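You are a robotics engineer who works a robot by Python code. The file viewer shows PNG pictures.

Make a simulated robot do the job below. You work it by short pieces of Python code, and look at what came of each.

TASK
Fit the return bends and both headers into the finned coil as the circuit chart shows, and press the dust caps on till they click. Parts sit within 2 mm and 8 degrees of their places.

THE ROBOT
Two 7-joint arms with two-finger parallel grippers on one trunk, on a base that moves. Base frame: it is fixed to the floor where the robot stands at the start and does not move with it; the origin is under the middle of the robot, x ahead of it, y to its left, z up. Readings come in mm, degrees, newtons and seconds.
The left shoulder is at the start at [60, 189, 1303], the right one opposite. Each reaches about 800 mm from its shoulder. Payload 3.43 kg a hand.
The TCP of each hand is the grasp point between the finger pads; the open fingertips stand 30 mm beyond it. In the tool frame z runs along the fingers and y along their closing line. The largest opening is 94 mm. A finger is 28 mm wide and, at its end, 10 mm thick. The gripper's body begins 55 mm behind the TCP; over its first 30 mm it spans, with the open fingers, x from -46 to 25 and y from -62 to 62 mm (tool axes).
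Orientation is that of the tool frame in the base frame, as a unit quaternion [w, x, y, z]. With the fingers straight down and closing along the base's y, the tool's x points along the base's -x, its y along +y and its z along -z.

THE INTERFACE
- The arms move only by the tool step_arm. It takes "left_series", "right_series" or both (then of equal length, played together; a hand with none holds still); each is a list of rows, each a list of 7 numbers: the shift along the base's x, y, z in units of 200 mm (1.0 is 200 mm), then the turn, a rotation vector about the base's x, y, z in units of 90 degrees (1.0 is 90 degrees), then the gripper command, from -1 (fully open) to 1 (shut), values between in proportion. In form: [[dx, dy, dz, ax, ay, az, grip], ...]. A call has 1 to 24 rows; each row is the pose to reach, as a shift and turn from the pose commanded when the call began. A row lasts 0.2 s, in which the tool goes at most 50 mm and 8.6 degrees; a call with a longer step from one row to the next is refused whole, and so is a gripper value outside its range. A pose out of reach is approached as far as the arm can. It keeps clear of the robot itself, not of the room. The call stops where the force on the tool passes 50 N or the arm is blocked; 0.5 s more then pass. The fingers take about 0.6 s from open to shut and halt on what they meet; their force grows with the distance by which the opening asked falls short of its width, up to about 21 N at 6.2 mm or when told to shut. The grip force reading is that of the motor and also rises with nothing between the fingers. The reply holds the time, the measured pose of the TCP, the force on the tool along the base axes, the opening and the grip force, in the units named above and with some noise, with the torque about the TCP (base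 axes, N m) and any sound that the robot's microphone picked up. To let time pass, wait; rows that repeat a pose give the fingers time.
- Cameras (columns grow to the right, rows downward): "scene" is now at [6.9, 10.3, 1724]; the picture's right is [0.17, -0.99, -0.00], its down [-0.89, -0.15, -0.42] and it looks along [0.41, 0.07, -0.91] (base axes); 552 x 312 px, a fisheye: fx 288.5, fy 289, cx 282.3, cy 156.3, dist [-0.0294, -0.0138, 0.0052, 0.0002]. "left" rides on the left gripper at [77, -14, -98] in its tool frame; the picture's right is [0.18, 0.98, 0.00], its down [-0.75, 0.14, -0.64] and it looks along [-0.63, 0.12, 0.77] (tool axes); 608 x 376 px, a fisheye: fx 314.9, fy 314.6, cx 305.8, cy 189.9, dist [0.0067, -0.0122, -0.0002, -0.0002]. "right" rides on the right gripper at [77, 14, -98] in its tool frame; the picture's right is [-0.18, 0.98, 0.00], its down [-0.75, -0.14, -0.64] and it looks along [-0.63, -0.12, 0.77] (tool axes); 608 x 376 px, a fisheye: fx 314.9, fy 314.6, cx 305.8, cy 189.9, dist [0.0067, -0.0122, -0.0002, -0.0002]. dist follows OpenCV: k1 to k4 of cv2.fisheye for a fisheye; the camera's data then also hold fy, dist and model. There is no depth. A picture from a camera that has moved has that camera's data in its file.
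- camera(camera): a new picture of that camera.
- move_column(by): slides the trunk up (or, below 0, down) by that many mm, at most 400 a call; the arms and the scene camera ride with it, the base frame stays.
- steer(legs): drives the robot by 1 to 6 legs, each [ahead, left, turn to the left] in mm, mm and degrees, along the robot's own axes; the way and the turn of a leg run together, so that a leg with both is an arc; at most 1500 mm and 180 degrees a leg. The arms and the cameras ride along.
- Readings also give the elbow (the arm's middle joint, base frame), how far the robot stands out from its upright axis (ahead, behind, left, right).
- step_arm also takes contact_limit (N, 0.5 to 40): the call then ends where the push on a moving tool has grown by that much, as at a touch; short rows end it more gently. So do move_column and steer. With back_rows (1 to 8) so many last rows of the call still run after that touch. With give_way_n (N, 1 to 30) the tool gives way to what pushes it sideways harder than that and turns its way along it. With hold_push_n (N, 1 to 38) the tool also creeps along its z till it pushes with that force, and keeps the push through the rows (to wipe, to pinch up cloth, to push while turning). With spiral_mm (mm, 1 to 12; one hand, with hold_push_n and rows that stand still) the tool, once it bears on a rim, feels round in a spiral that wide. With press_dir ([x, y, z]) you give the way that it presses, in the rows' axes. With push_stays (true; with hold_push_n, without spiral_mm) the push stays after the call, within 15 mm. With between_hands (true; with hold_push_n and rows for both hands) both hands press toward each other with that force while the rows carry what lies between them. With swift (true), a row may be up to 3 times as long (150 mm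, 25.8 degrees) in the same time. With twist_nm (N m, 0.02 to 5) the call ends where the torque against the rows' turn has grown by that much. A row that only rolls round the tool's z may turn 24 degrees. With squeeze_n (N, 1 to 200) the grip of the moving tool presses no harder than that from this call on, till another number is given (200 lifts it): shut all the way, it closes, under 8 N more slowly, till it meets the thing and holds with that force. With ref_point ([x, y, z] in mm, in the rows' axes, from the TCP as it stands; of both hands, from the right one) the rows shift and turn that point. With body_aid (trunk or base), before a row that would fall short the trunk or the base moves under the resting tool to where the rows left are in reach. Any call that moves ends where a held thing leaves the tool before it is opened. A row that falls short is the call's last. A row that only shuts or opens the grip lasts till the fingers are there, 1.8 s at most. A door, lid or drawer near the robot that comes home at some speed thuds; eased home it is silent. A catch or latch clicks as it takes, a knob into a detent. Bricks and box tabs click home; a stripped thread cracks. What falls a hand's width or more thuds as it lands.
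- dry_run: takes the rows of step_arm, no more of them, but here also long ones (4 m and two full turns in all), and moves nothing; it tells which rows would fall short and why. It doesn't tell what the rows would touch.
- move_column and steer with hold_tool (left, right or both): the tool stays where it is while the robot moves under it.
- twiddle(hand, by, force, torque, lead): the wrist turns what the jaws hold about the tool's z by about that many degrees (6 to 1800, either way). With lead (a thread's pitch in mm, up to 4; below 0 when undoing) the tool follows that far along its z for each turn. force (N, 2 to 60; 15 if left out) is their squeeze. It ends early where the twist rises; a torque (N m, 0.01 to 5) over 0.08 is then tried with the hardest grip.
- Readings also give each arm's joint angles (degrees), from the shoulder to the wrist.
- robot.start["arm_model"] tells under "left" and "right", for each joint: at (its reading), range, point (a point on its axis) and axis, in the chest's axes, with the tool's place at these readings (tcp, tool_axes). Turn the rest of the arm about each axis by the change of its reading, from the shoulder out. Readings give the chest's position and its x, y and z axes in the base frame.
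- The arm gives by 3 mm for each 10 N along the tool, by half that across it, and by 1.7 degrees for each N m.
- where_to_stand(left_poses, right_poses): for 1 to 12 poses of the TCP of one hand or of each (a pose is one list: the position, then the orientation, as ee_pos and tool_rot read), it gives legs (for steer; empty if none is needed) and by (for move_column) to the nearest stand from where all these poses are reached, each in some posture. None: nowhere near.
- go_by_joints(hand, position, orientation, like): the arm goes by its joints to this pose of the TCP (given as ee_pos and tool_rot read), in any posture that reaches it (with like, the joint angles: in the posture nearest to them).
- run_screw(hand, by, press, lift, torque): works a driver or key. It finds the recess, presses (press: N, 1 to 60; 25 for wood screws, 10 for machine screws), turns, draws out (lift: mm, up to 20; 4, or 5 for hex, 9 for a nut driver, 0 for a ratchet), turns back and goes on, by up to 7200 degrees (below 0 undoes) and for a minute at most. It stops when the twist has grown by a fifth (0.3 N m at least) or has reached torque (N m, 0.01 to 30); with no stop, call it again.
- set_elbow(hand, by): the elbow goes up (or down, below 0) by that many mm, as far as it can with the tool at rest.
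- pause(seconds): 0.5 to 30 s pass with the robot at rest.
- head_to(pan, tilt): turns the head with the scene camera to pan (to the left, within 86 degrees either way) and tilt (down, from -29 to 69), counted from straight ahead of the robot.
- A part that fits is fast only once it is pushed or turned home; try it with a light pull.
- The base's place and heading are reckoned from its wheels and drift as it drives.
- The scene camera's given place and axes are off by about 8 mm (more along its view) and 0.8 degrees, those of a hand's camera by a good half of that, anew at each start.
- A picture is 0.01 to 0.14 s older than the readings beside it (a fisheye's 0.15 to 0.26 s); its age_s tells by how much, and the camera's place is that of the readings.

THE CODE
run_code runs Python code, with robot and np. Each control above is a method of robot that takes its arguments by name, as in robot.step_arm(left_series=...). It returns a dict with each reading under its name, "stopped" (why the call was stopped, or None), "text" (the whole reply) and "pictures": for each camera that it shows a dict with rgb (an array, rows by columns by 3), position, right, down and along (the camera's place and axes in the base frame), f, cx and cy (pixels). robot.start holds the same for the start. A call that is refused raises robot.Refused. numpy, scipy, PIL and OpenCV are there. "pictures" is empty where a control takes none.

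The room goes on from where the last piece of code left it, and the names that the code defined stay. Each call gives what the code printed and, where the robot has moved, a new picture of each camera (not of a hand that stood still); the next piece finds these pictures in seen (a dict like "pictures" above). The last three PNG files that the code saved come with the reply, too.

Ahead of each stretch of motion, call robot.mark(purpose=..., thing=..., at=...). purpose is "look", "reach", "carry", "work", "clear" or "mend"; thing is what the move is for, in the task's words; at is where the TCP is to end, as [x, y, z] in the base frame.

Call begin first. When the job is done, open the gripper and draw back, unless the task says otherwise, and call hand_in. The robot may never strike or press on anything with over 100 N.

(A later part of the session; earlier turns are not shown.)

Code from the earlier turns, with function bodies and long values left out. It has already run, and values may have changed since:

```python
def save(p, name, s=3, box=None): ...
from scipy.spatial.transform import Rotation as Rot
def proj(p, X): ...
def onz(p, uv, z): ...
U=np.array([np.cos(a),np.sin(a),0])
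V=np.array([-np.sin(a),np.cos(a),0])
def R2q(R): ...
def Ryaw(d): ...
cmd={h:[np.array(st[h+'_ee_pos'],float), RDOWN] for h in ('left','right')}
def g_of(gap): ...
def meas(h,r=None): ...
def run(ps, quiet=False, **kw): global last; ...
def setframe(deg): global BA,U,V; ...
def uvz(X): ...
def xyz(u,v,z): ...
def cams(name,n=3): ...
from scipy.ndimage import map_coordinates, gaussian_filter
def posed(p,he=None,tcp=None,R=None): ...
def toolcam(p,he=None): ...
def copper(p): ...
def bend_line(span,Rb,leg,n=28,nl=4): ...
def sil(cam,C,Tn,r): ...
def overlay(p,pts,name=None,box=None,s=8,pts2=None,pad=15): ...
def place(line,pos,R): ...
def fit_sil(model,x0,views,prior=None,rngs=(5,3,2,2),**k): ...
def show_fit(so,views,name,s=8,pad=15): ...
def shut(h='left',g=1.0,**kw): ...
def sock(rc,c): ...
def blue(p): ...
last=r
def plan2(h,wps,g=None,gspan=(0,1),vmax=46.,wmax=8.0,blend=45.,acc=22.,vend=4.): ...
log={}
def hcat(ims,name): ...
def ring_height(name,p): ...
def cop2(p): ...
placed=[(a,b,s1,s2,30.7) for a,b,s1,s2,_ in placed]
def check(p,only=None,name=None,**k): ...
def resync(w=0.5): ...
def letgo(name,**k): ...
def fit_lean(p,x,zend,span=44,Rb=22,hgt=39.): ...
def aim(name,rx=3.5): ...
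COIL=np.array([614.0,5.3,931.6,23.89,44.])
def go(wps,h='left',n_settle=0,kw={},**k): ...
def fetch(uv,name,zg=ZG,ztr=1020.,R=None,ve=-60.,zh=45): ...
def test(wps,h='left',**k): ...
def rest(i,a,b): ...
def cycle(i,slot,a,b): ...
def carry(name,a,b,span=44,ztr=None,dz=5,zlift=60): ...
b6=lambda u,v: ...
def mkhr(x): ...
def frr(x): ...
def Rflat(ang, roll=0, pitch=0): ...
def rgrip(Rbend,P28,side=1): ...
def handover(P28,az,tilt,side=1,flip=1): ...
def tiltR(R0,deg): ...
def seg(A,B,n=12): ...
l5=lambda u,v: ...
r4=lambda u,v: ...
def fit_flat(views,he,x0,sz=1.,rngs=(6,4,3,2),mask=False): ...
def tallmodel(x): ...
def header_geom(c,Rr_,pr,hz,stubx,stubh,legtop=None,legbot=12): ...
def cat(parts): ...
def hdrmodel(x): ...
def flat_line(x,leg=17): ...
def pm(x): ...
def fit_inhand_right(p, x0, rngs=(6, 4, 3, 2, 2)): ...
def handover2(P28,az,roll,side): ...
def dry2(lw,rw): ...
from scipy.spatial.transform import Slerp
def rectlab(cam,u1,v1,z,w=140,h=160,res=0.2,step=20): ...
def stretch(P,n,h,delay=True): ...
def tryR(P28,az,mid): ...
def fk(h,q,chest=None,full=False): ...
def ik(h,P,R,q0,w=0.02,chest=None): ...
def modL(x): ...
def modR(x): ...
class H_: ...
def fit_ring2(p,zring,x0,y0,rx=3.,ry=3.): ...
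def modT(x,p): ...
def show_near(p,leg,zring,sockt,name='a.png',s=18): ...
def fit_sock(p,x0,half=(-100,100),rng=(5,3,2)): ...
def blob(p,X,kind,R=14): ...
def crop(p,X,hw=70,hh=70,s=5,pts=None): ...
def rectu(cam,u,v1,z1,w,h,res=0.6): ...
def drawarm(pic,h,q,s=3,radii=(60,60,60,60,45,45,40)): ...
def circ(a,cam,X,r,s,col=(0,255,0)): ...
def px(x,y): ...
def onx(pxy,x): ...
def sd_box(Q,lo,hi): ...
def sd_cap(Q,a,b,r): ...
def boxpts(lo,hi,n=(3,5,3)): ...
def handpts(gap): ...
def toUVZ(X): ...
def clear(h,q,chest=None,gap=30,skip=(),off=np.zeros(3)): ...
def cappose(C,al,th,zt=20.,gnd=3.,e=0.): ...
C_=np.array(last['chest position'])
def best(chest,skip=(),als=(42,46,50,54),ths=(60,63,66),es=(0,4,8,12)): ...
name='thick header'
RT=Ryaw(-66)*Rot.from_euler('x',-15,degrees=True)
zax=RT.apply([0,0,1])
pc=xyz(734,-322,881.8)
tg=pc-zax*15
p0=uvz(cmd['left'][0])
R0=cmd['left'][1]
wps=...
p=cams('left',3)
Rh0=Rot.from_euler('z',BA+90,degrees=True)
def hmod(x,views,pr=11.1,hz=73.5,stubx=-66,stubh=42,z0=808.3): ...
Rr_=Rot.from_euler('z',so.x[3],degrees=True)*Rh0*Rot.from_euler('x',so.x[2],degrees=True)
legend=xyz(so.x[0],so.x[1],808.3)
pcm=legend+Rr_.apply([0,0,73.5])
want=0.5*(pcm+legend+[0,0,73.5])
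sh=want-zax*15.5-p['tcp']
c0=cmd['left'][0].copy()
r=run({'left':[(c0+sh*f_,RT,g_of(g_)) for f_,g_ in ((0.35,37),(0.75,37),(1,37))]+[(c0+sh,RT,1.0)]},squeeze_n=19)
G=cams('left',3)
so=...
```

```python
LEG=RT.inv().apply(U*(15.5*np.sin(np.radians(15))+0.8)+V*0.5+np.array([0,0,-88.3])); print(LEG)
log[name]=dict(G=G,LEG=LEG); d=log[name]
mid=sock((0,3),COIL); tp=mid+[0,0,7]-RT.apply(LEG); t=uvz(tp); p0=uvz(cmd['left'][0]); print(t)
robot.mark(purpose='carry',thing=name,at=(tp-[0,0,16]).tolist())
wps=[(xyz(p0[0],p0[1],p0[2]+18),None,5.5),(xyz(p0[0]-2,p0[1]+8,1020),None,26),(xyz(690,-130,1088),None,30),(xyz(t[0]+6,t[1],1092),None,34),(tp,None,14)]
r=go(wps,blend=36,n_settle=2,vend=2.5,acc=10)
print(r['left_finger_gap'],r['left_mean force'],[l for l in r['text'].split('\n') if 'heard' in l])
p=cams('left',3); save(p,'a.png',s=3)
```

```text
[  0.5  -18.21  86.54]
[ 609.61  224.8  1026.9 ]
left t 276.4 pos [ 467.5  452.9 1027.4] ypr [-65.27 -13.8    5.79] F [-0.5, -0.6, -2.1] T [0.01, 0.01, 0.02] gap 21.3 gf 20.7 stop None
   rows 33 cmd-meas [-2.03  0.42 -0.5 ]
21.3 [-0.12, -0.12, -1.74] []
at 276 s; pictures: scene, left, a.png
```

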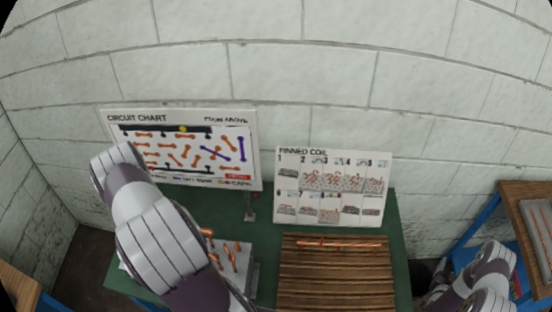

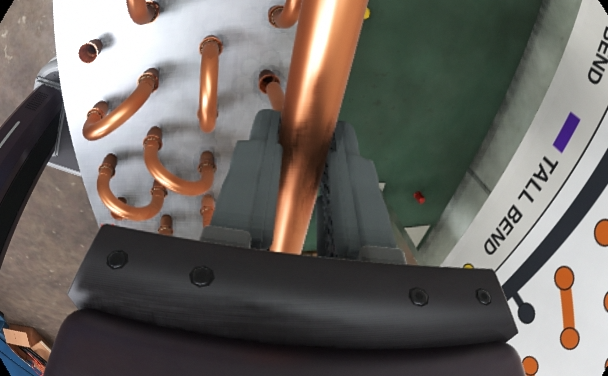

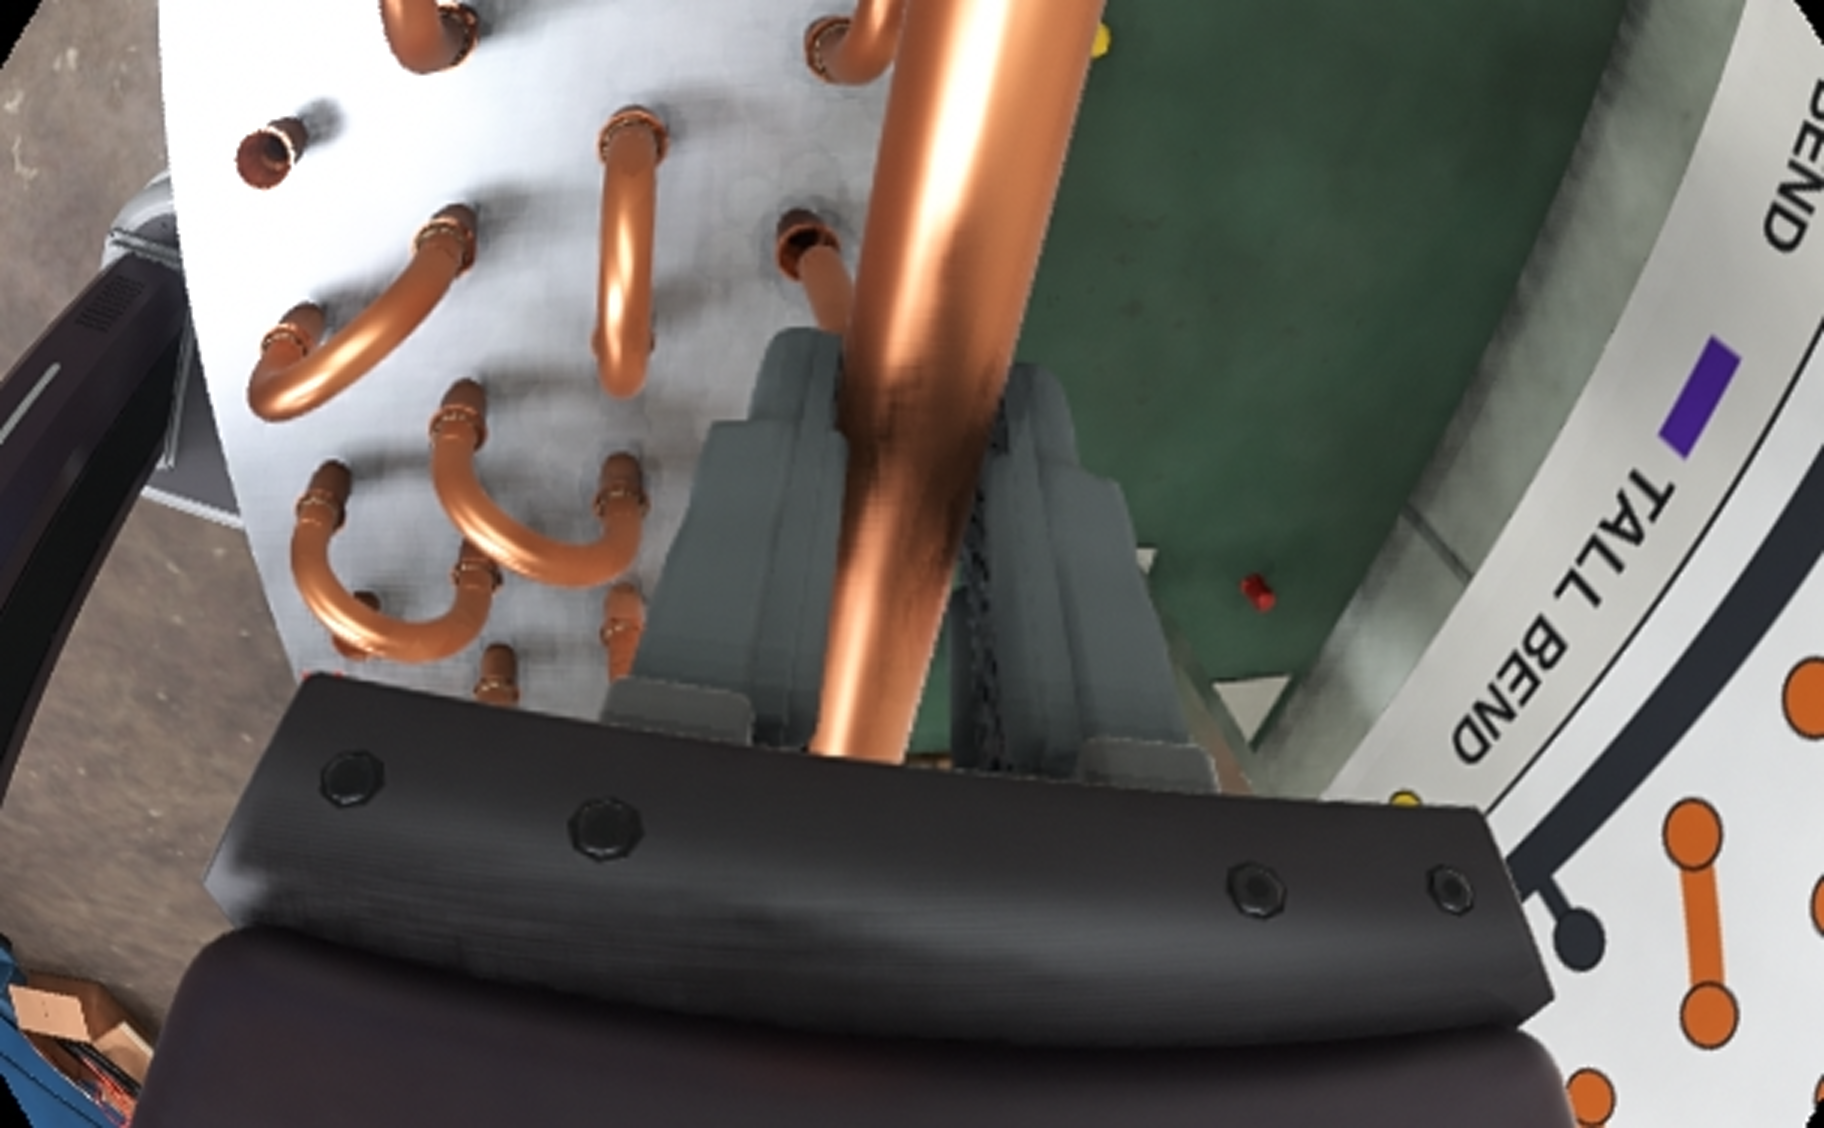

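```python
cam=posed(p)
def vis_mask(p,cam,X):
    q=proj(cam,X); return q
def latmodel(c,bends,cam):
    out=[]
    for a,b,span,Rb,hgt in bends:
        A,B=sock(a,c),sock(b,c); dx=(A-B)/np.linalg.norm(A-B); Rr_=Rot.from_matrix(np.array([dx,np.cross([0,0,1],dx),[0,0,1]]).T)
        C,Tn=bend_line(span,Rb,hgt-Rb-4,n=24,nl=2); out.append((0,cam,*place((C+[0,0,hgt],Tn),(A+B)/2,Rr_),4.66))
    return out
vb=[q for q in placed if (q[0],q[1]) in [((1,3),(1,4)),((3,4),(2,3)),((2,4),(1,5)),((3,5),(2,5)),((2,1),(2,2))] or (q[1],q[0]) in [((1,3),(1,4)),((3,4),(2,3)),((2,4),(1,5)),((3,5),(2,5)),((2,1),(2,2))]]
print(vb)
sl=fit_sil(lambda x:latmodel(list(x)+[44],vb,cam),np.array(COIL[:4]),[p],prior=lambda x:(x-np.array(COIL[:4]))/[3,3,1.5,0.4],rngs=(6,4,3,2),feat=blue,minstep=20); print(sl.x,sl.rms,sl.n,sl.sd)
cL=list(sl.x)+[44]
Dc=np.stack([np.cos(np.linspace(0,2*np.pi,40)),np.sin(np.linspace(0,2*np.pi,40)),np.zeros(40)],1)
# pipe in the tool frame: y,z offsets, yaw and pitch
cT=toolcam(p)
def pipem(x,r_=11.1):
    C=np.array([[s_,x[0]+s_*np.radians(x[2]),x[1]+s_*np.radians(x[3])] for s_ in np.r_[np.linspace(20,72,16),np.linspace(-52,-25,6)]]); Tn=np.tile([1,np.radians(x[2]),np.radians(x[3])],(len(C),1))
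    return [(0,cT,C,Tn,r_)]
sp=fit_sil(pipem,np.array([0,15.5,0,0.]),[p],prior=lambda x:np.array([x[0]/0.3,(x[1]-15.5)/1.5,x[2]/1,x[3]/0.4]),rngs=(4,3,2),feat=blue,minstep=15); print('pipe',sp.x,sp.rms,sp.n,sp.sd)
pd=p['R'].apply([1,np.radians(sp.x[2]),np.radians(sp.x[3])]); print('pipe heading',np.degrees(np.arctan2(-pd[0],pd[1])),'slope',np.degrees(pd[2]))
legw=p['tcp']+p['R'].apply(LEG)
A=np.vstack([proj(cam,sock(k,cL)+6.6*Dc) for k in [(0,3),(3,3),(1,3),(2,3),(3,4),(0,2),(2,4),(1,5),(2,2)]]+[sil(*m[1:])[0] for m in sl.model]+[sil(*sp.model[0][1:])[0]])
hcat([overlay(p,A,box=(60,0,380,260),s=4),overlay(p,proj(cam,sock((0,3),cL)+6.6*Dc),pts2=proj(cam,legw+4.76*Dc),box=(252,62,292,112),s=16)],'a.png')
print('socket - leg',uvz(sock((0,3),cL))-uvz(legw))
```

```text
[((2, 1), (2, 2), 44, 22, 30.7), ((1, 3), (1, 4), 44, 22, 30.7), ((3, 4), (2, 3), 44, 22, 30.7), ((2, 4), (1, 5), 44, 22, 30.7), ((3, 5), (2, 5), 44, 22, 30.7)]
[614.26   5.11 933.48  24.  ] 0.4623799117095564 98 [0.34 0.19 0.23 0.09]
pipe [-0.11 20.62  0.59  0.17] 0.38459605320268136 21 [0.1  0.73 0.11 0.39]
pipe heading 23.35942826984891 slope -0.4475439542666174
socket - leg [-1.75  1.68 -5.62]
at 276 s; pictures: a.png
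```

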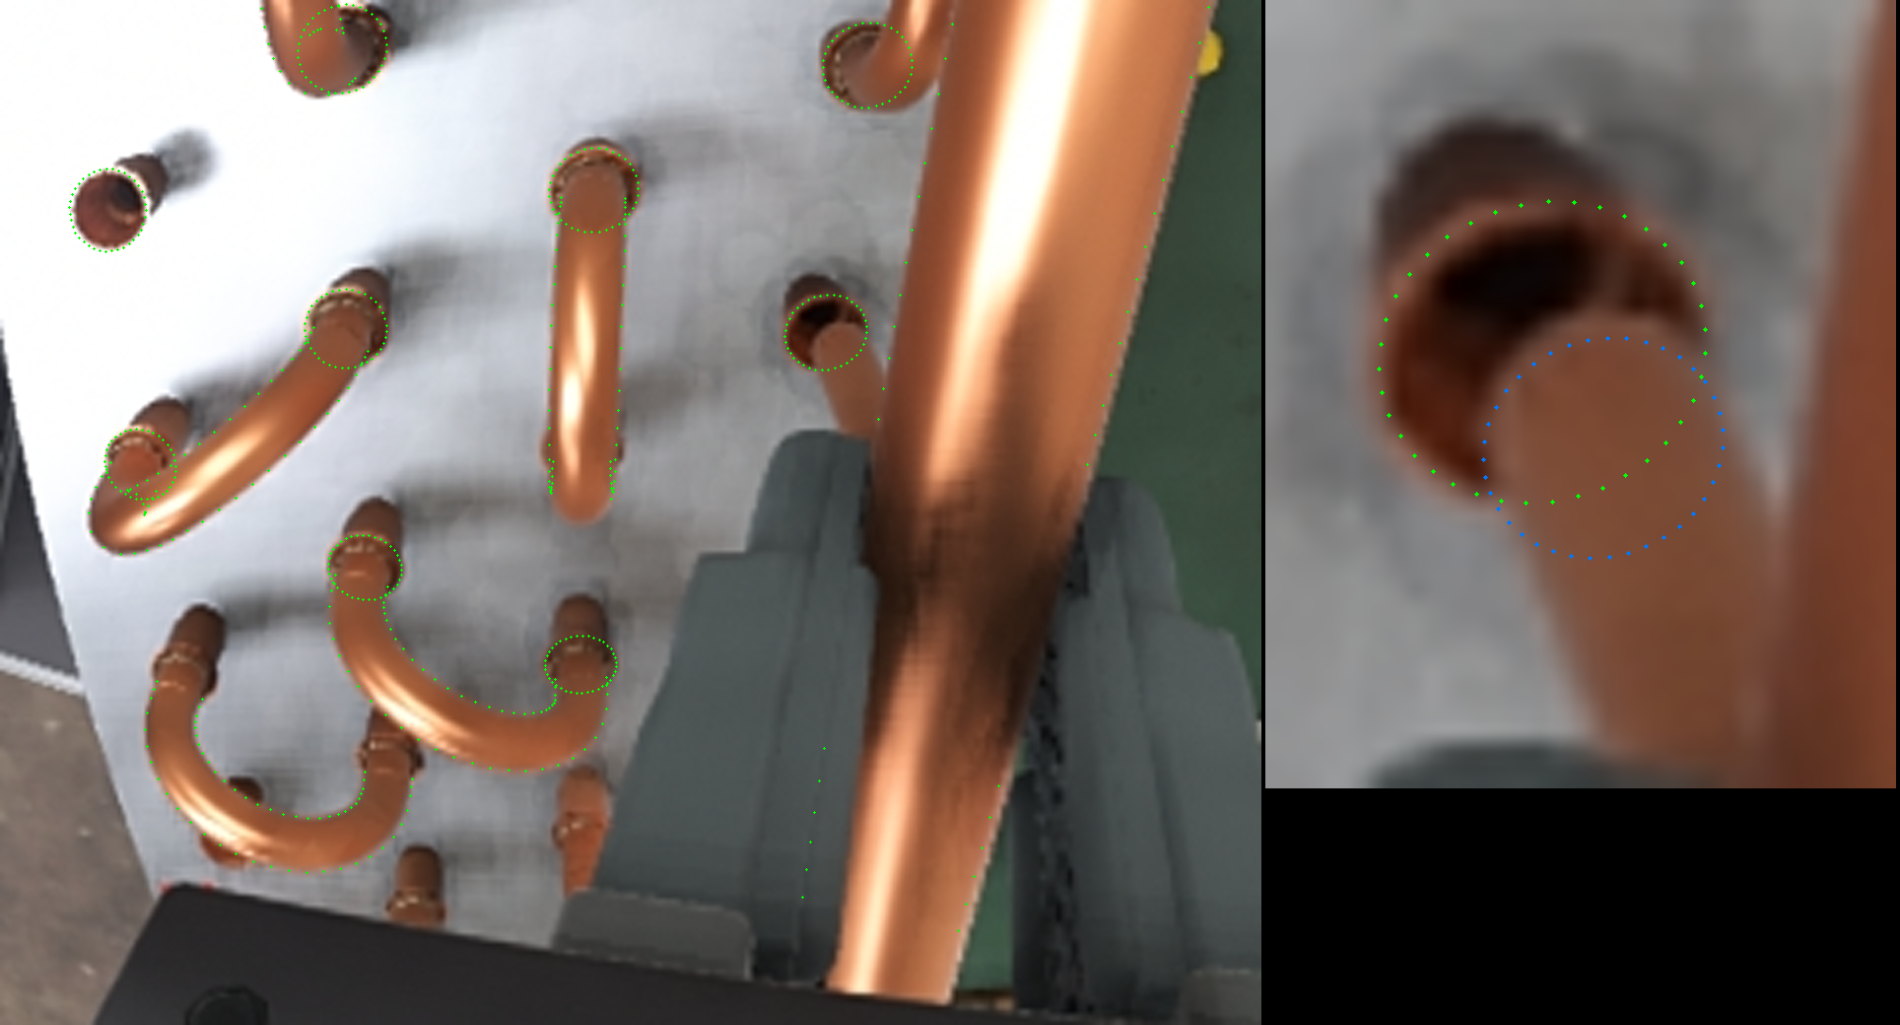

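```python
def ratioRG(p):
    if 'rg' not in p:
        A=p['rgb'].astype(float)+8; p['rg']=gaussian_filter(np.clip(100*np.log(A[...,0]/A[...,1]),-20,25),0.3)*3
    return p['rg']
def pipem(x):
    C=np.array([[s_,x[0]+s_*np.radians(x[2]),x[1]+s_*np.radians(x[3])] for s_ in np.r_[np.linspace(18,72,40)]]); Tn=np.tile([1,np.radians(x[2]),np.radians(x[3])],(len(C),1))
    return [(0,cT,C,Tn,x[4])]
for q in (G,p):
  for ft in (ratioRG,copper):
    sp=fit_sil(pipem,np.array([0,15.5,0,0.,11]),[q],prior=lambda x:np.array([x[0]/0.3,(x[1]-15.5)/1.,x[2]/1,x[3]/0.3,(x[4]-11)/0.5]),rngs=(4,3,2),feat=ft,minstep=15); print('pipe',sp.x,sp.rms,sp.n,sp.sd)
show_fit(sp,[p],'a.png',s=8)
```

```text
pipe [-0.21 15.47  0.13 -0.01 11.64] 0.11292691227091955 39 [0.12 0.95 0.14 0.3  0.11]
pipe [-0.05 15.61  0.32  0.01 10.96] 0.1147033195895915 64 [0.11 0.93 0.11 0.29 0.09]
pipe [-0.04 15.66  0.33  0.06 11.25] 0.29217164056025036 59 [0.12 0.94 0.13 0.29 0.09]
pipe [ 0.02 15.5   0.12  0.01 10.91] 0.11425319762823048 57 [0.11 0.94 0.12 0.29 0.09]
at 276 s; pictures: a.png
```

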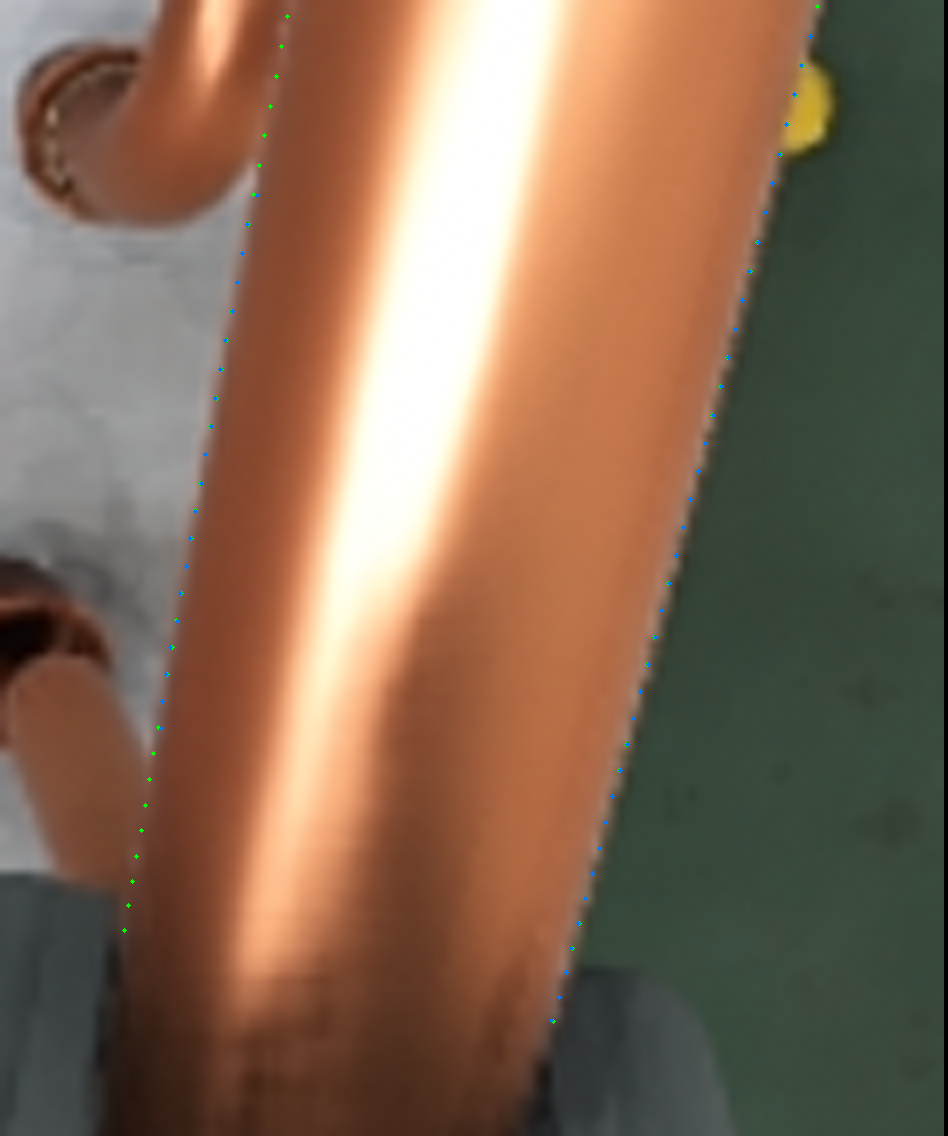

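```python
c0=cmd['left'][0].copy(); Rc=Rot.from_euler('z',0.15,degrees=True)*cmd['left'][1]; sh=-U*1.1+V*0.3
robot.mark(purpose='work',thing=name,at=(c0+sh-[0,0,16]).tolist())
r=run({'left':[(c0+sh+[0,0,dz],Rc,1.0) for dz in (-2,-4.5,-7,-10,-14,-18,-22)]},contact_limit=7)
ze=meas('left')[0][2]-88.3; print('ends at',ze,r['left_ft_torque'])
if r['stopped']: cmd['left'][0][:2]=(c0+sh)[:2]
Q=cams('left',3); ps=cams('scene',3)
hcat([overlay(Q,np.array([[0,0]]),box=(180,0,380,260),s=4),overlay(Q,np.array([[0,0]]),box=(247,62,292,112),s=16)],'a.png')
```

```text
left t 278.4 pos [ 465.   453.  1011.3] ypr [-65.41 -13.87   5.88] F [1.4, 0.2, -0.1] T [0.02, -0.1, -0.14] gap 21.3 gf 21.0 stop stopped in row 7 (left hand): the force on the tool changed by as much as was asked; the commanded pose now lies on the row's line, as far along as the tool got
ends at 923.0 [0.02, -0.1, -0.14]
at 278 s; pictures: scene, left, a.png
```

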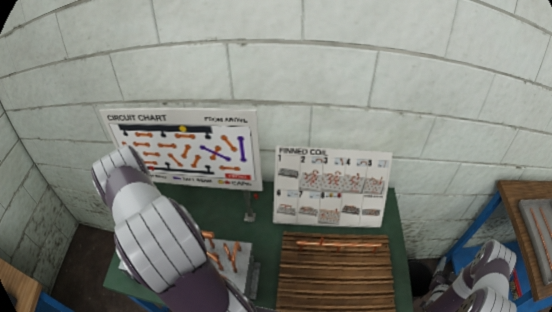

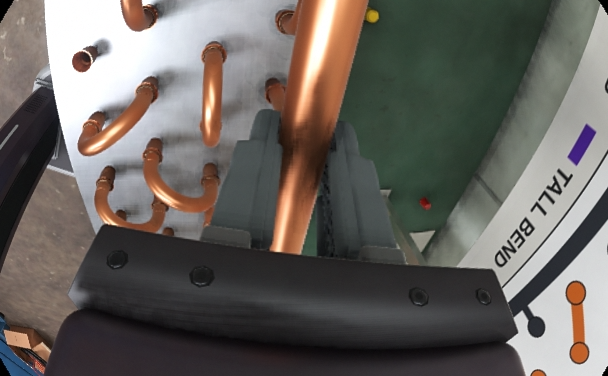

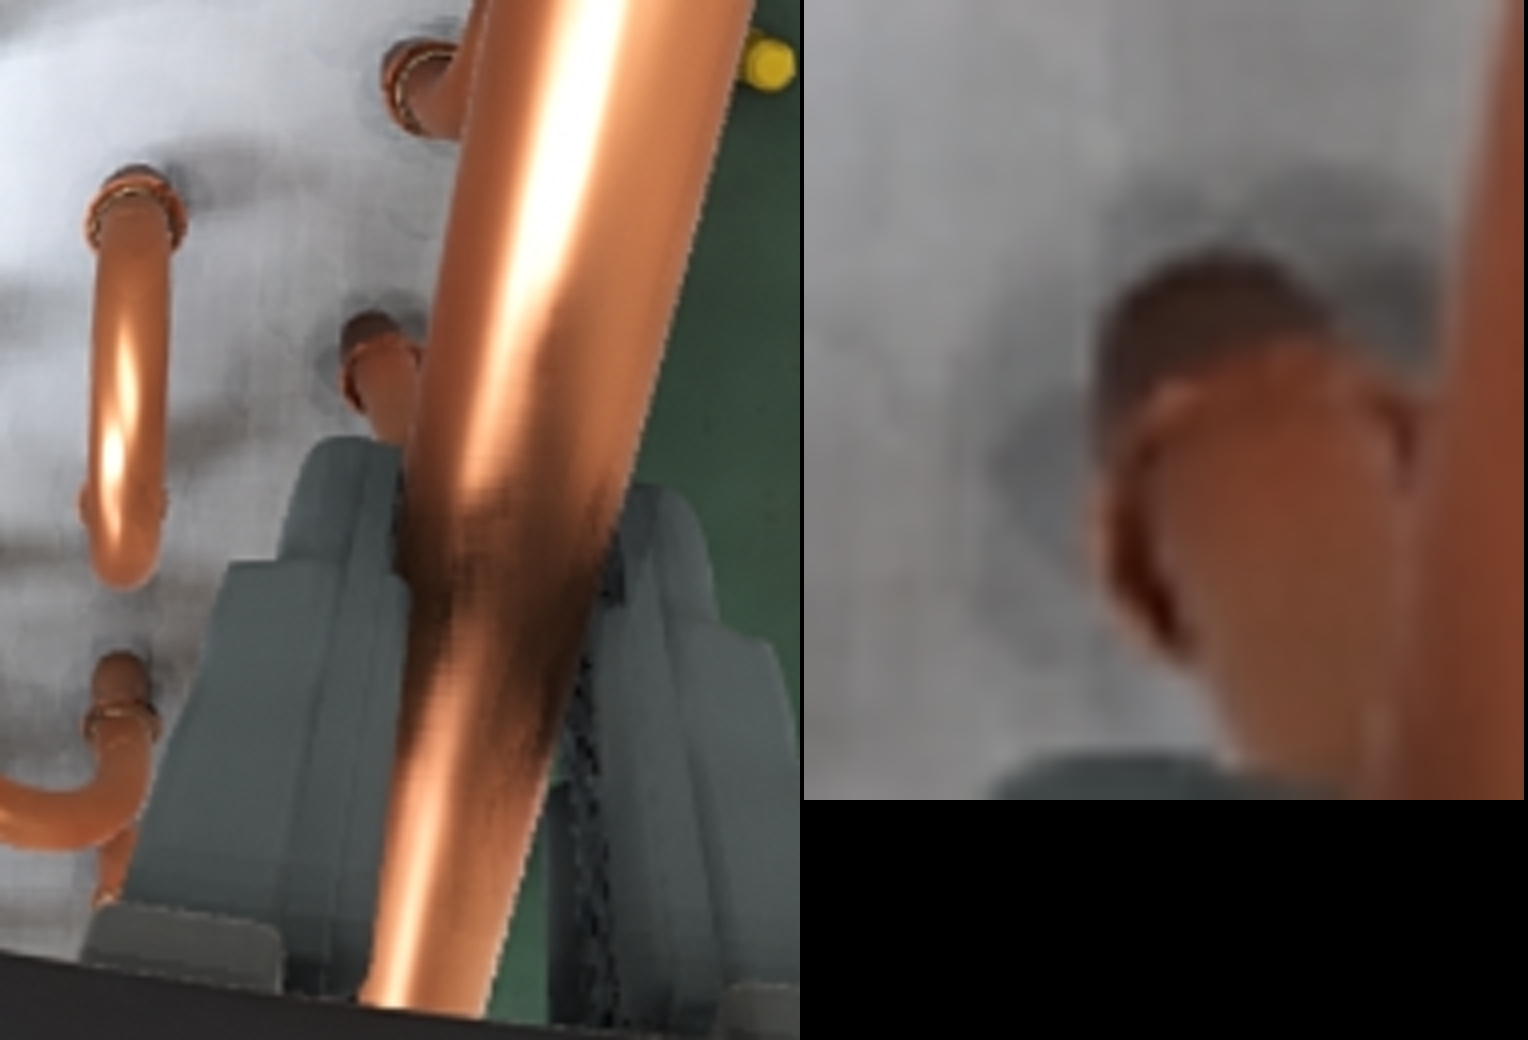

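```python
robot.mark(purpose='clear',thing=name,at=(cmd['left'][0]+[0,0,50]).tolist())
r=shut('left',g_of(34)); resync()
Q=cams('left',3); d['Q']=Q
sl=fit_sil(lambda x:latmodel(list(x)+[44],vb,posed(Q)),np.array(COIL[:4]),[Q],prior=lambda x:(x-np.array(COIL[:4]))/[3,3,1.5,0.4],rngs=(6,4,3,2),minstep=10); print(sl.x,sl.rms,sl.n)
cL=list(sl.x)+[44]; m0=uvz(sock((0,3),cL))
def hmod2(x,views,m0,pr=10.95,hz=73.5,stubx=-66,stubh=42):
    Rr_=Rot.from_euler('z',x[3],degrees=True)*Rh0*Rot.from_euler('xy',[x[1],x[2]],degrees=True); out=[]
    for i,q in enumerate(views):
        for C,Tn,r_ in header_geom(xyz(m0[0],m0[1],x[0]),Rr_,pr,hz,stubx,stubh,legbot=16): out.append((i,posed(q),C,Tn,r_))
    return out
so=fit_sil(lambda x:hmod2(x,[Q],m0),np.array([923,0,0,0.]),[Q],prior=lambda x:np.array([(x[0]-923)/4,x[1]/4,x[2]/2,x[3]/0.3]),rngs=(5,3,2)); print(so.x,so.rms,so.n,so.sd)
overlay(Q,np.vstack([sil(*m[1:])[0] for m in so.model]),'a.png',box=(200,0,440,260),s=5,pts2=np.vstack([e[0][e[1]] for e in so.E]));
```

```text
left t 279.1 pos [ 464.8  453.7 1009.7] ypr [-65.16 -13.96   5.85] F [0.3, -0.1, 0.5] T [0.01, -0.02, -0.05] gap 34.4 gf 0.1 stop None
[614.22   5.89 930.84  23.77] 0.3041941910245889 74
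[919.88   0.61  -0.66   0.1 ] 0.3292438727777264 34 [0.47 0.16 0.38 0.18]
at 279 s; pictures: scene, left, a.png
```

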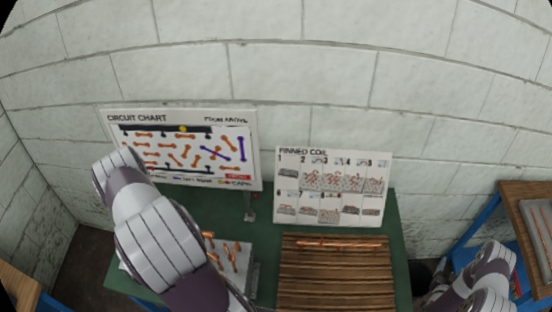

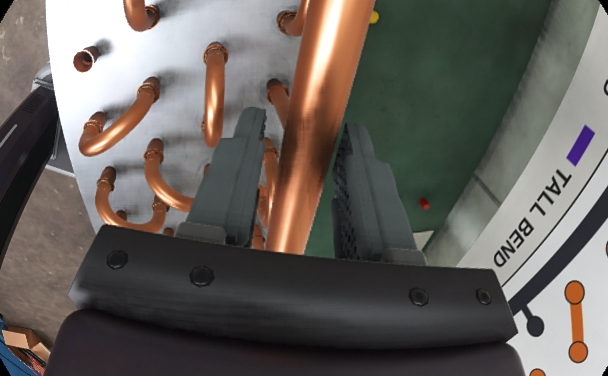

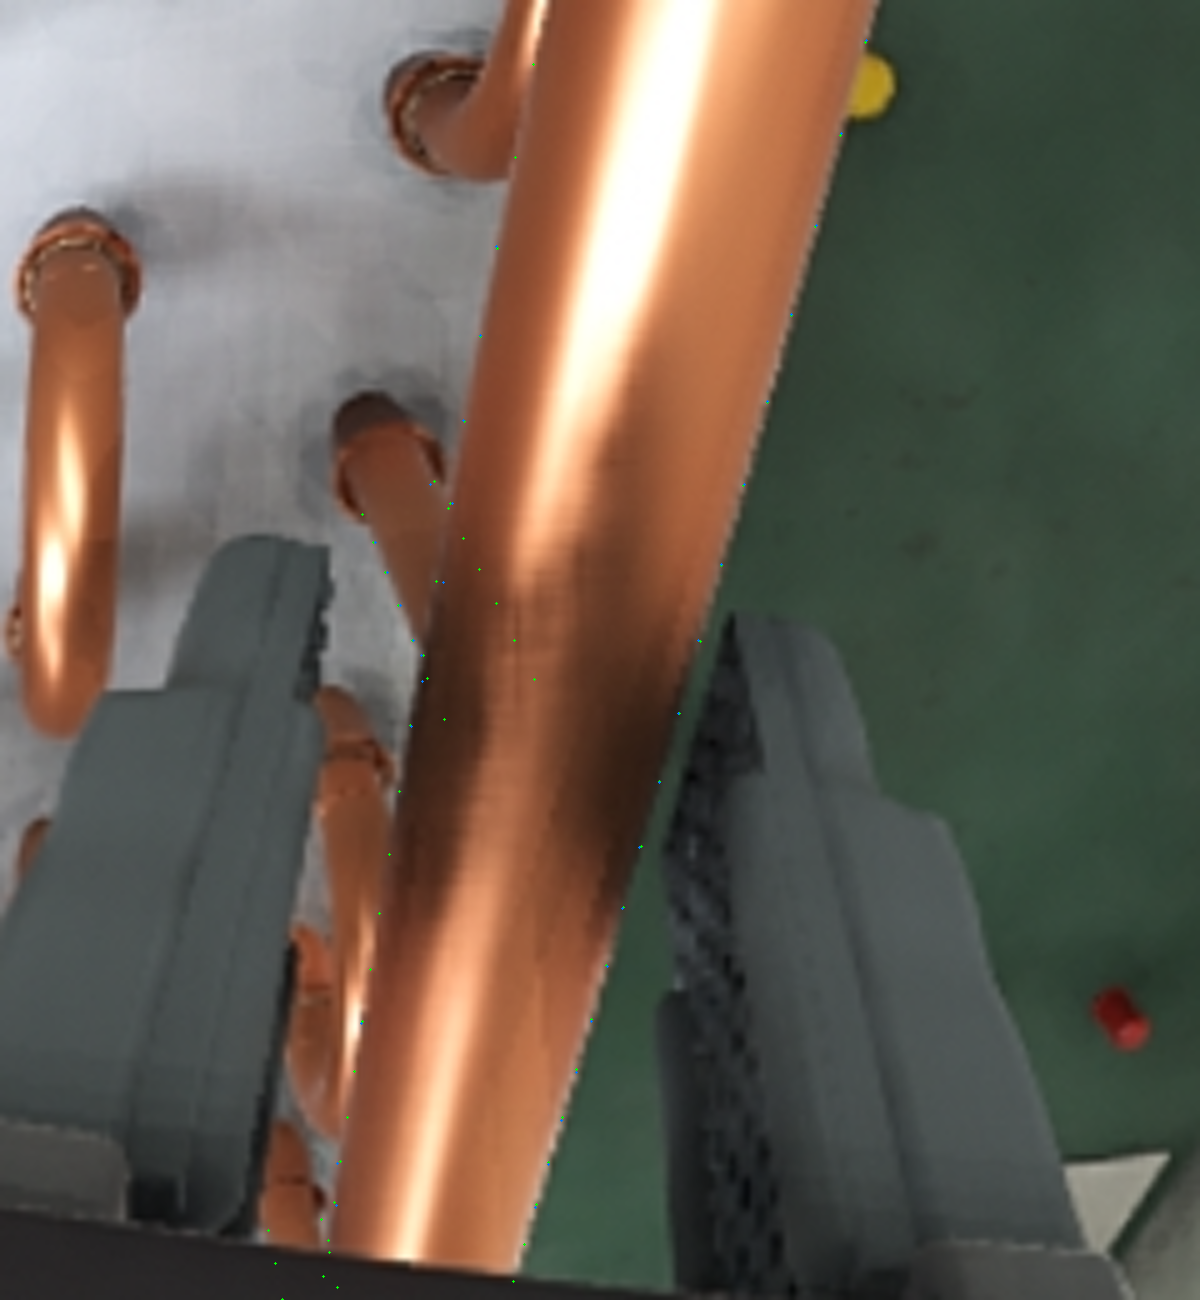

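```python
name='thin header'
RN=Ryaw(-66)*Rot.from_euler('x',-10,degrees=True); zax=RN.apply([0,0,1])
pc=xyz(680.8,-323.0-23,875.4); tg=pc-zax*15
p0=uvz(cmd['left'][0]); R0=cmd['left'][1]
robot.mark(purpose='reach',thing=name,at=tg.tolist())
wps=[(xyz(p0[0]-6,p0[1]+4,1084),None,30),(xyz(635,-40,1068),None),(tg-zax*75,RN),(tg-zax*24,None,16)]
r=go(wps,g=g_of(27),gspan=(0.4,0.8),blend=30,n_settle=1,vend=3)
p=cams('left',3); print(uvz(p['tcp']))
def hmodN(x,views): return hmod(x,views,pr=6.25,hz=67.0,stubx=66,stubh=44)
so=fit_sil(lambda x:hmodN(x,[p]),np.array([680.5,-323,0,0.]),[p],prior=lambda x:np.array([(x[0]-680.5)/3,(x[1]+323)/3,x[2]/4,x[3]/0.5]),rngs=(7,5,3,2)); print(so.x,so.rms,so.n,so.sd)
overlay(p,np.vstack([sil(*m[1:])[0] for m in so.model]),'a.png',box=(200,0,440,260),s=5,pts2=np.vstack([e[0][e[1]] for e in so.E]));
```

```text
Traceback (most recent call last):
  File "code135", line 7, in <module>
    r=go(wps,g=g_of(27),gspan=(0.4,0.8),blend=30,n_settle=1,vend=3)
  File "code54", line 6, in go
    if 'every row is in reach' not in t: raise RuntimeError(t)
                                         ^^^^^^^^^^^^^^^^^^^^^
RuntimeError: left hand would fall short: row 15, 16, 17, 18, 19, 20, 21 (row 15: joint 7 at its end (1 is at the shoulder); short by 37.0 mm and 1.0 degrees; another posture of the arm reaches the last pose; with body_aid the robot looks for a place from which the rows are in reach)
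at 279 s; pictures: scene
```

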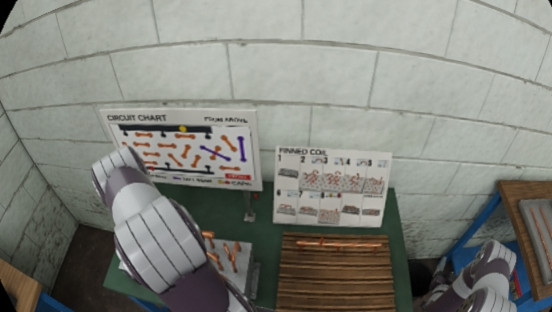

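```python
q=np.array(last['left_joint angles']); print(q)
def track(h,P,q0,chest=None,w=0.15):
    out=[]; q=np.array(q0,float)
    for p_,R_,*_ in P:
        q,e=ik(h,p_,R_,q,w=w,chest=chest); out.append(np.r_[q,e])
    return np.array(out)
np.set_printoptions(linewidth=200)
P=plan2('left',wps,blend=30,vend=3); print(track('left',P,q).round(0))
```

```text
[  71.7   21.4   63.2   68.4   34.7   20.4 -169.7]
[[  71.   19.   62.   71.   32.   21. -167.    0.]
 [  72.   15.   59.   75.   29.   23. -164.    0.]
 [  70.   10.   58.   79.   27.   24. -161.    0.]
 [  65.    5.   60.   85.   29.   20. -158.    0.]
 [  58.    2.   62.   90.   32.   16. -154.    0.]
 [  50.   -0.   63.   94.   34.   12. -149.    0.]
 [  41.    0.   61.   98.   37.    8. -143.    0.]
 [  32.    3.   57.  102.   40.    3. -138.    1.]
 [  23.    9.   51.  105.   44.   -0. -133.    1.]
 [  15.   16.   45.  106.   49.   -3. -130.    1.]
 [   7.   25.   38.  107.   56.   -5. -129.    1.]
 [   0.   35.   27.  109.   64.   -6. -131.    1.]
 [  -6.   47.   12.  111.   76.   -6. -137.    2.]
 [ -11.   58.   -1.  111.   98.   -7. -154.    5.]
 [ -15.   66.   -9.  108.  119.   -9. -171.    8.]
 [ -18.   70.  -12.  104.  122.  -10. -171.   13.]
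 [ -19.   74.  -12.  101.  123.  -10. -171.   15.]
 [ -19.   76.  -12.   99.  123.  -10. -171.   15.]
 [ -19.   79.  -12.   96.  122.  -10. -171.   14.]
 [ -18.   80.  -12.   95.  122.  -10. -171.   14.]]
at 279 s; pictures: none, as the robot has not moved
```

```python
RN=Ryaw(-66); zax=RN.apply([0,0,1])
tg=xyz(680.8,-323.0,875.4+13)
wps=[(xyz(p0[0]-4,p0[1]+2,1052),Slerp([0,1],Rot.concatenate([R0,RN]))(0.15),24),(xyz(p0[0]-2,p0[1]-8,1086),Slerp([0,1],Rot.concatenate([R0,RN]))(0.6),30),(xyz(625,60,1084),RN),(xyz(640,-60,1062),RN),(tg+[0,0,80],RN),(tg+[0,0,24],None,16)]
P=plan2('left',wps,blend=30,vend=3); T_=track('left',P,q); print(np.c_[[uvz(x[0]) for x in P],T_].round(0))
print(test(wps,blend=30,vend=3))
```

```text
[[ 607.  226. 1026.   71.   20.   60.   71.   30.   21. -165.    0.]
 [ 606.  226. 1049.   71.   18.   57.   75.   25.   23. -159.    0.]
 [ 606.  222. 1071.   69.   16.   54.   77.   14.   28. -147.    0.]
 [ 609.  202. 1085.   65.   14.   52.   79.    7.   31. -137.    0.]
 [ 614.  159. 1085.   59.   11.   53.   83.    4.   29. -129.    0.]
 [ 619.  115. 1085.   52.    9.   54.   86.    2.   29. -120.    0.]
 [ 624.   71. 1084.   45.    8.   55.   88.    0.   29. -111.    0.]
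 [ 629.   28. 1078.   37.    7.   56.   89.   -0.   28. -103.    0.]
 [ 634.  -15. 1070.   30.    8.   56.   89.   -0.   27.  -96.    0.]
 [ 640.  -58. 1061.   22.   10.   57.   87.   -0.   26.  -89.    0.]
 [ 646. -100. 1048.   15.   14.   57.   84.   -0.   26.  -82.    0.]
 [ 653. -141. 1033.    9.   19.   56.   80.   -0.   26.  -75.    0.]
 [ 659. -182. 1019.    3.   24.   54.   75.   -0.   27.  -70.    0.]
 [ 665. -223. 1004.   -2.   31.   52.   69.   -0.   28.  -64.    0.]
 [ 672. -264.  989.   -6.   38.   48.   63.   -0.   31.  -60.    0.]
 [ 677. -297.  978.  -10.   44.   45.   57.   -0.   34.  -56.    0.]
 [ 680. -315.  965.  -11.   49.   42.   53.   -0.   35.  -55.    0.]
 [ 681. -322.  951.  -12.   53.   41.   51.   -0.   35.  -54.    0.]
 [ 681. -323.  936.  -12.   56.   41.   49.   -0.   34.  -54.    0.]
 [ 681. -323.  920.  -12.   59.   40.   47.   -0.   34.  -54.    0.]
 [ 681. -323.  912.  -12.   60.   40.   46.   -0.   34.  -54.    0.]]
(21, 'every row is in reach')
at 279 s; pictures: scene
```

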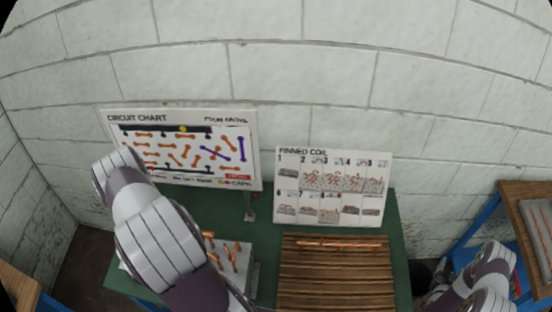

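```python
wps[0]=(xyz(p0[0]-8,p0[1]+2,1052),wps[0][1],24); wps[1]=(xyz(p0[0]-6,p0[1]-8,1086),wps[1][1],30)
robot.mark(purpose='reach',thing=name,at=tg.tolist())
r=go(wps,g=g_of(25),gspan=(0.4,0.8),blend=30,n_settle=1,vend=3); print(r['left_joint angles'])
p=cams('left',3); print(uvz(p['tcp']))
def hmodN(x,views): return hmod(x,views,pr=6.25,hz=67.0,stubx=66,stubh=44)
so=fit_sil(lambda x:hmodN(x,[p]),np.array([680.5,-323,0,0.]),[p],prior=lambda x:np.array([(x[0]-680.5)/3,(x[1]+323)/3,x[2]/4,x[3]/0.5]),rngs=(7,5,3,2)); print(so.x,so.rms,so.n,so.sd)
overlay(p,np.vstack([sil(*m[1:])[0] for m in so.model]),'a.png',box=(200,0,440,260),s=5,pts2=np.vstack([e[0][e[1]] for e in so.E]));
```

```text
left t 284.7 pos [755.3 -19.1 912.5] ypr [-65.76  -0.26  -0.44] F [0.4, 0.6, -0.3] T [0.01, 0.01, -0.03] gap 25.3 gf 0.0 stop None
   rows 22 cmd-meas [-1.98  0.93 -0.1 ]
[-11.8, 60.2, 37.6, 50.1, 0.6, 31.6, -54.6]
[ 682.23 -324.66  912.5 ]
[ 678.99 -332.36    0.68   -0.22] 0.3280494055806439 57 [0.16 0.3  0.14 0.05]
at 285 s; pictures: scene, left, a.png
```

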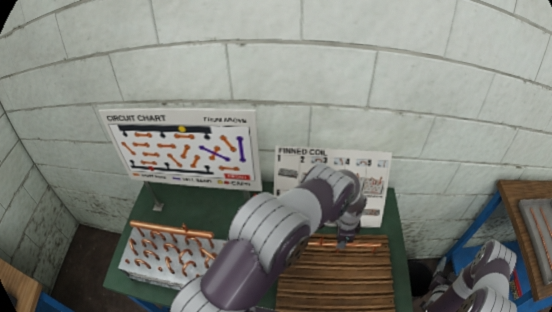

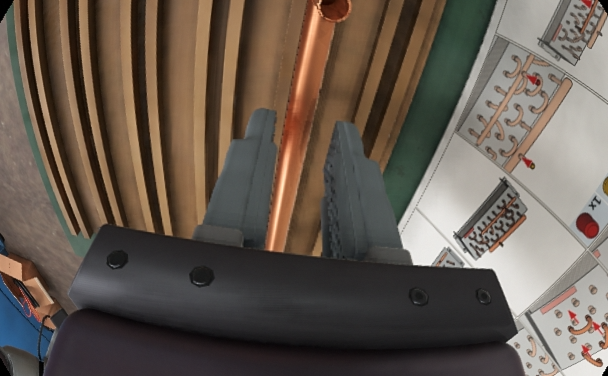

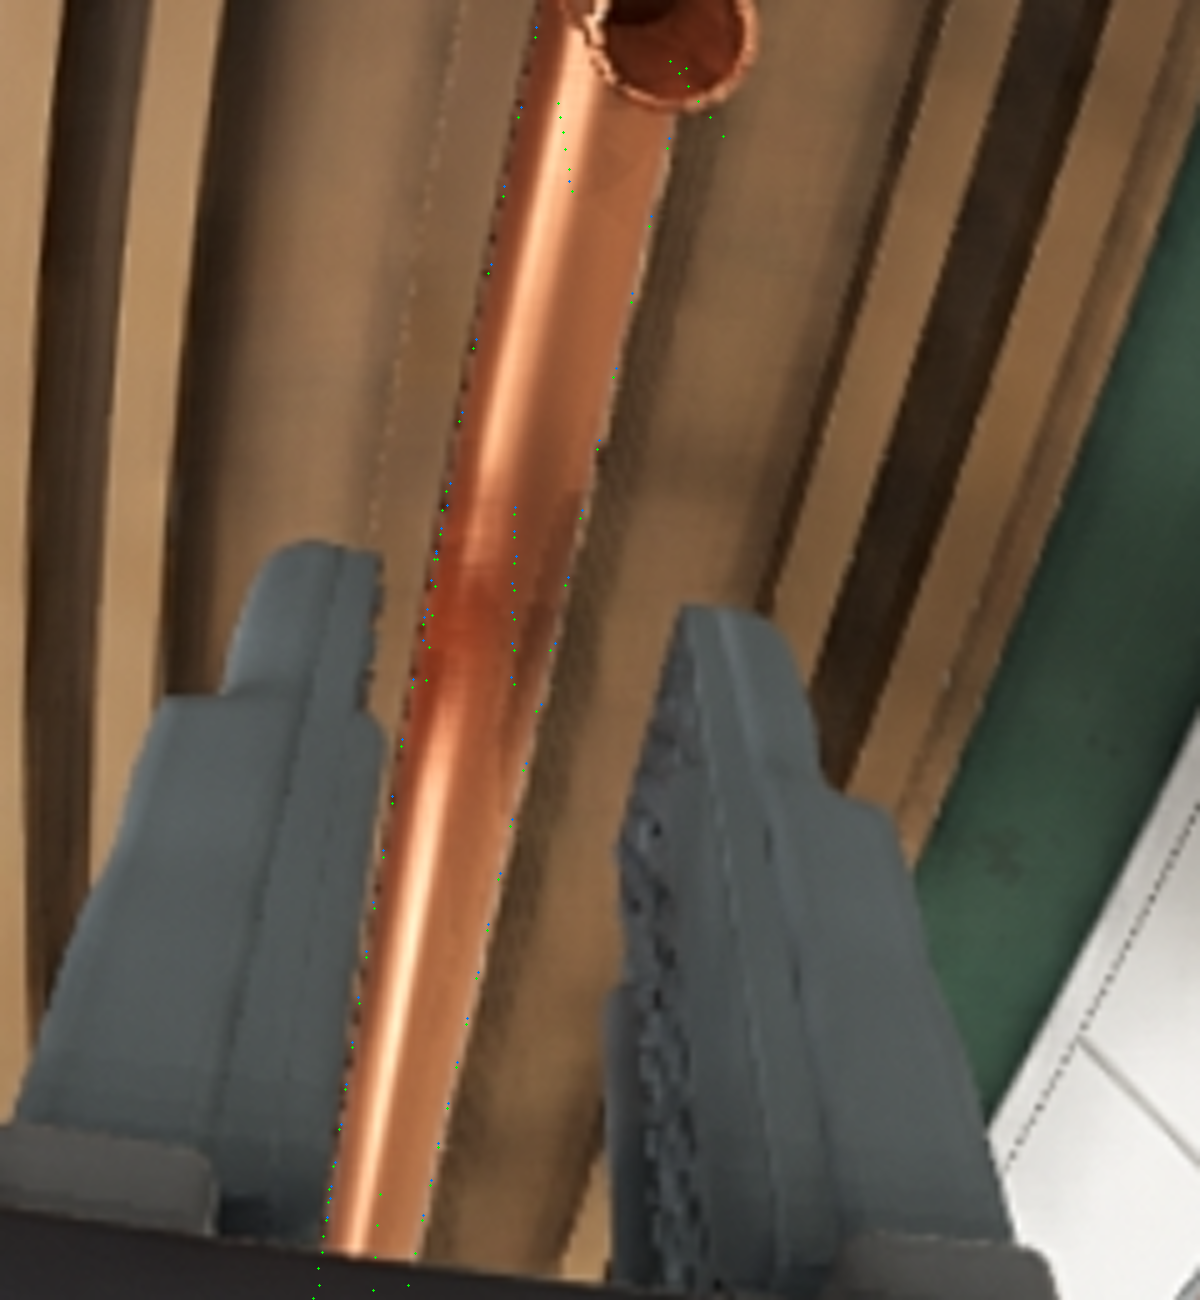

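```python
q=np.array(last['left_joint angles']); RN=Ryaw(-66.1)*Rot.from_euler('x',-5,degrees=True); zax=RN.apply([0,0,1])
Rr_=Rot.from_euler('z',so.x[3],degrees=True)*Rh0*Rot.from_euler('x',so.x[2],degrees=True)
legend=xyz(so.x[0],-324.,808.3); pcm=legend+Rr_.apply([0,0,67.]); print(uvz(pcm))
# stub top ring centre from the picture
cen=np.array([200+675/5,30/5]); print('stub top',uvz(onz(posed(p),cen,919.5)))
tg=0.5*(pcm+legend+[0,0,67.])-zax*16
LEGN=RN.inv().apply(legend-tg); print(LEGN)
tp=sock((3,3),COIL)+[0,0,6]-RN.apply(LEGN); t=uvz(tp); g0=uvz(tg)
cw=[(tg,RN),(xyz(g0[0],g0[1],g0[2]+18),None,5.5),(xyz(g0[0]-25,g0[1]+15,1010),None,26),(xyz(555,-165,1084),None,30),(xyz(535,20,1086),None,34),(xyz(t[0],t[1],1082),None,34),(tp,None,14)]
P=plan2('left',cw,blend=36,vend=2.5,acc=10); T_=track('left',P,q); print(np.c_[[uvz(x[0]) for x in P],T_].round(0)[::2])
print(test(cw+[(tp-[0,0,16],None)],blend=36,vend=2.5,acc=10))
```

```text
[ 679.78 -324.    875.3 ]
stub top [[ 680.28 -258.17  919.5 ]]
[ 0.   -6.23 82.71]
[[ 680. -323.  904.  -13.   61.   38.   50.   -2.   29.  -51.    0.]
 [ 678. -324.  898.  -14.   60.   41.   50.   -7.   25.  -46.    0.]
 [ 677. -323.  912.  -14.   57.   42.   53.   -7.   25.  -46.    0.]
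 [ 667. -317.  953.  -14.   47.   44.   60.   -7.   25.  -46.    0.]
 [ 653. -306. 1000.  -14.   36.   47.   68.   -7.   26.  -46.    0.]
 [ 626. -269. 1031.  -12.   23.   51.   80.   -8.   22.  -47.    0.]
 [ 595. -224. 1053.   -9.   11.   54.   92.   -9.   18.  -49.    0.]
 [ 566. -179. 1076.   -4.    1.   56.  104.   -9.   15.  -53.    0.]
 [ 550. -120. 1084.    7.   -5.   56.  114.   -8.   11.  -65.    0.]
 [ 543.  -55. 1085.   22.   -6.   54.  119.   -3.    8.  -86.    1.]
 [ 536.   11. 1086.   40.   -8.   57.  117.    6.   10. -112.    1.]
 [ 526.   76. 1085.   56.   -8.   59.  111.   10.   14. -132.    0.]
 [ 516.  142. 1084.   69.   -4.   59.  103.   11.   19. -145.    0.]
 [ 506.  202. 1083.   78.    3.   57.   94.   10.   23. -153.    0.]
 [ 500.  239. 1074.   82.    9.   55.   88.   10.   26. -157.    0.]
 [ 499.  248. 1049.   83.   14.   56.   85.   11.   23. -159.    0.]
 [ 499.  248. 1025.   83.   17.   58.   82.   12.   21. -161.    0.]]
(35, 'every row is in reach')
at 285 s; pictures: scene
```

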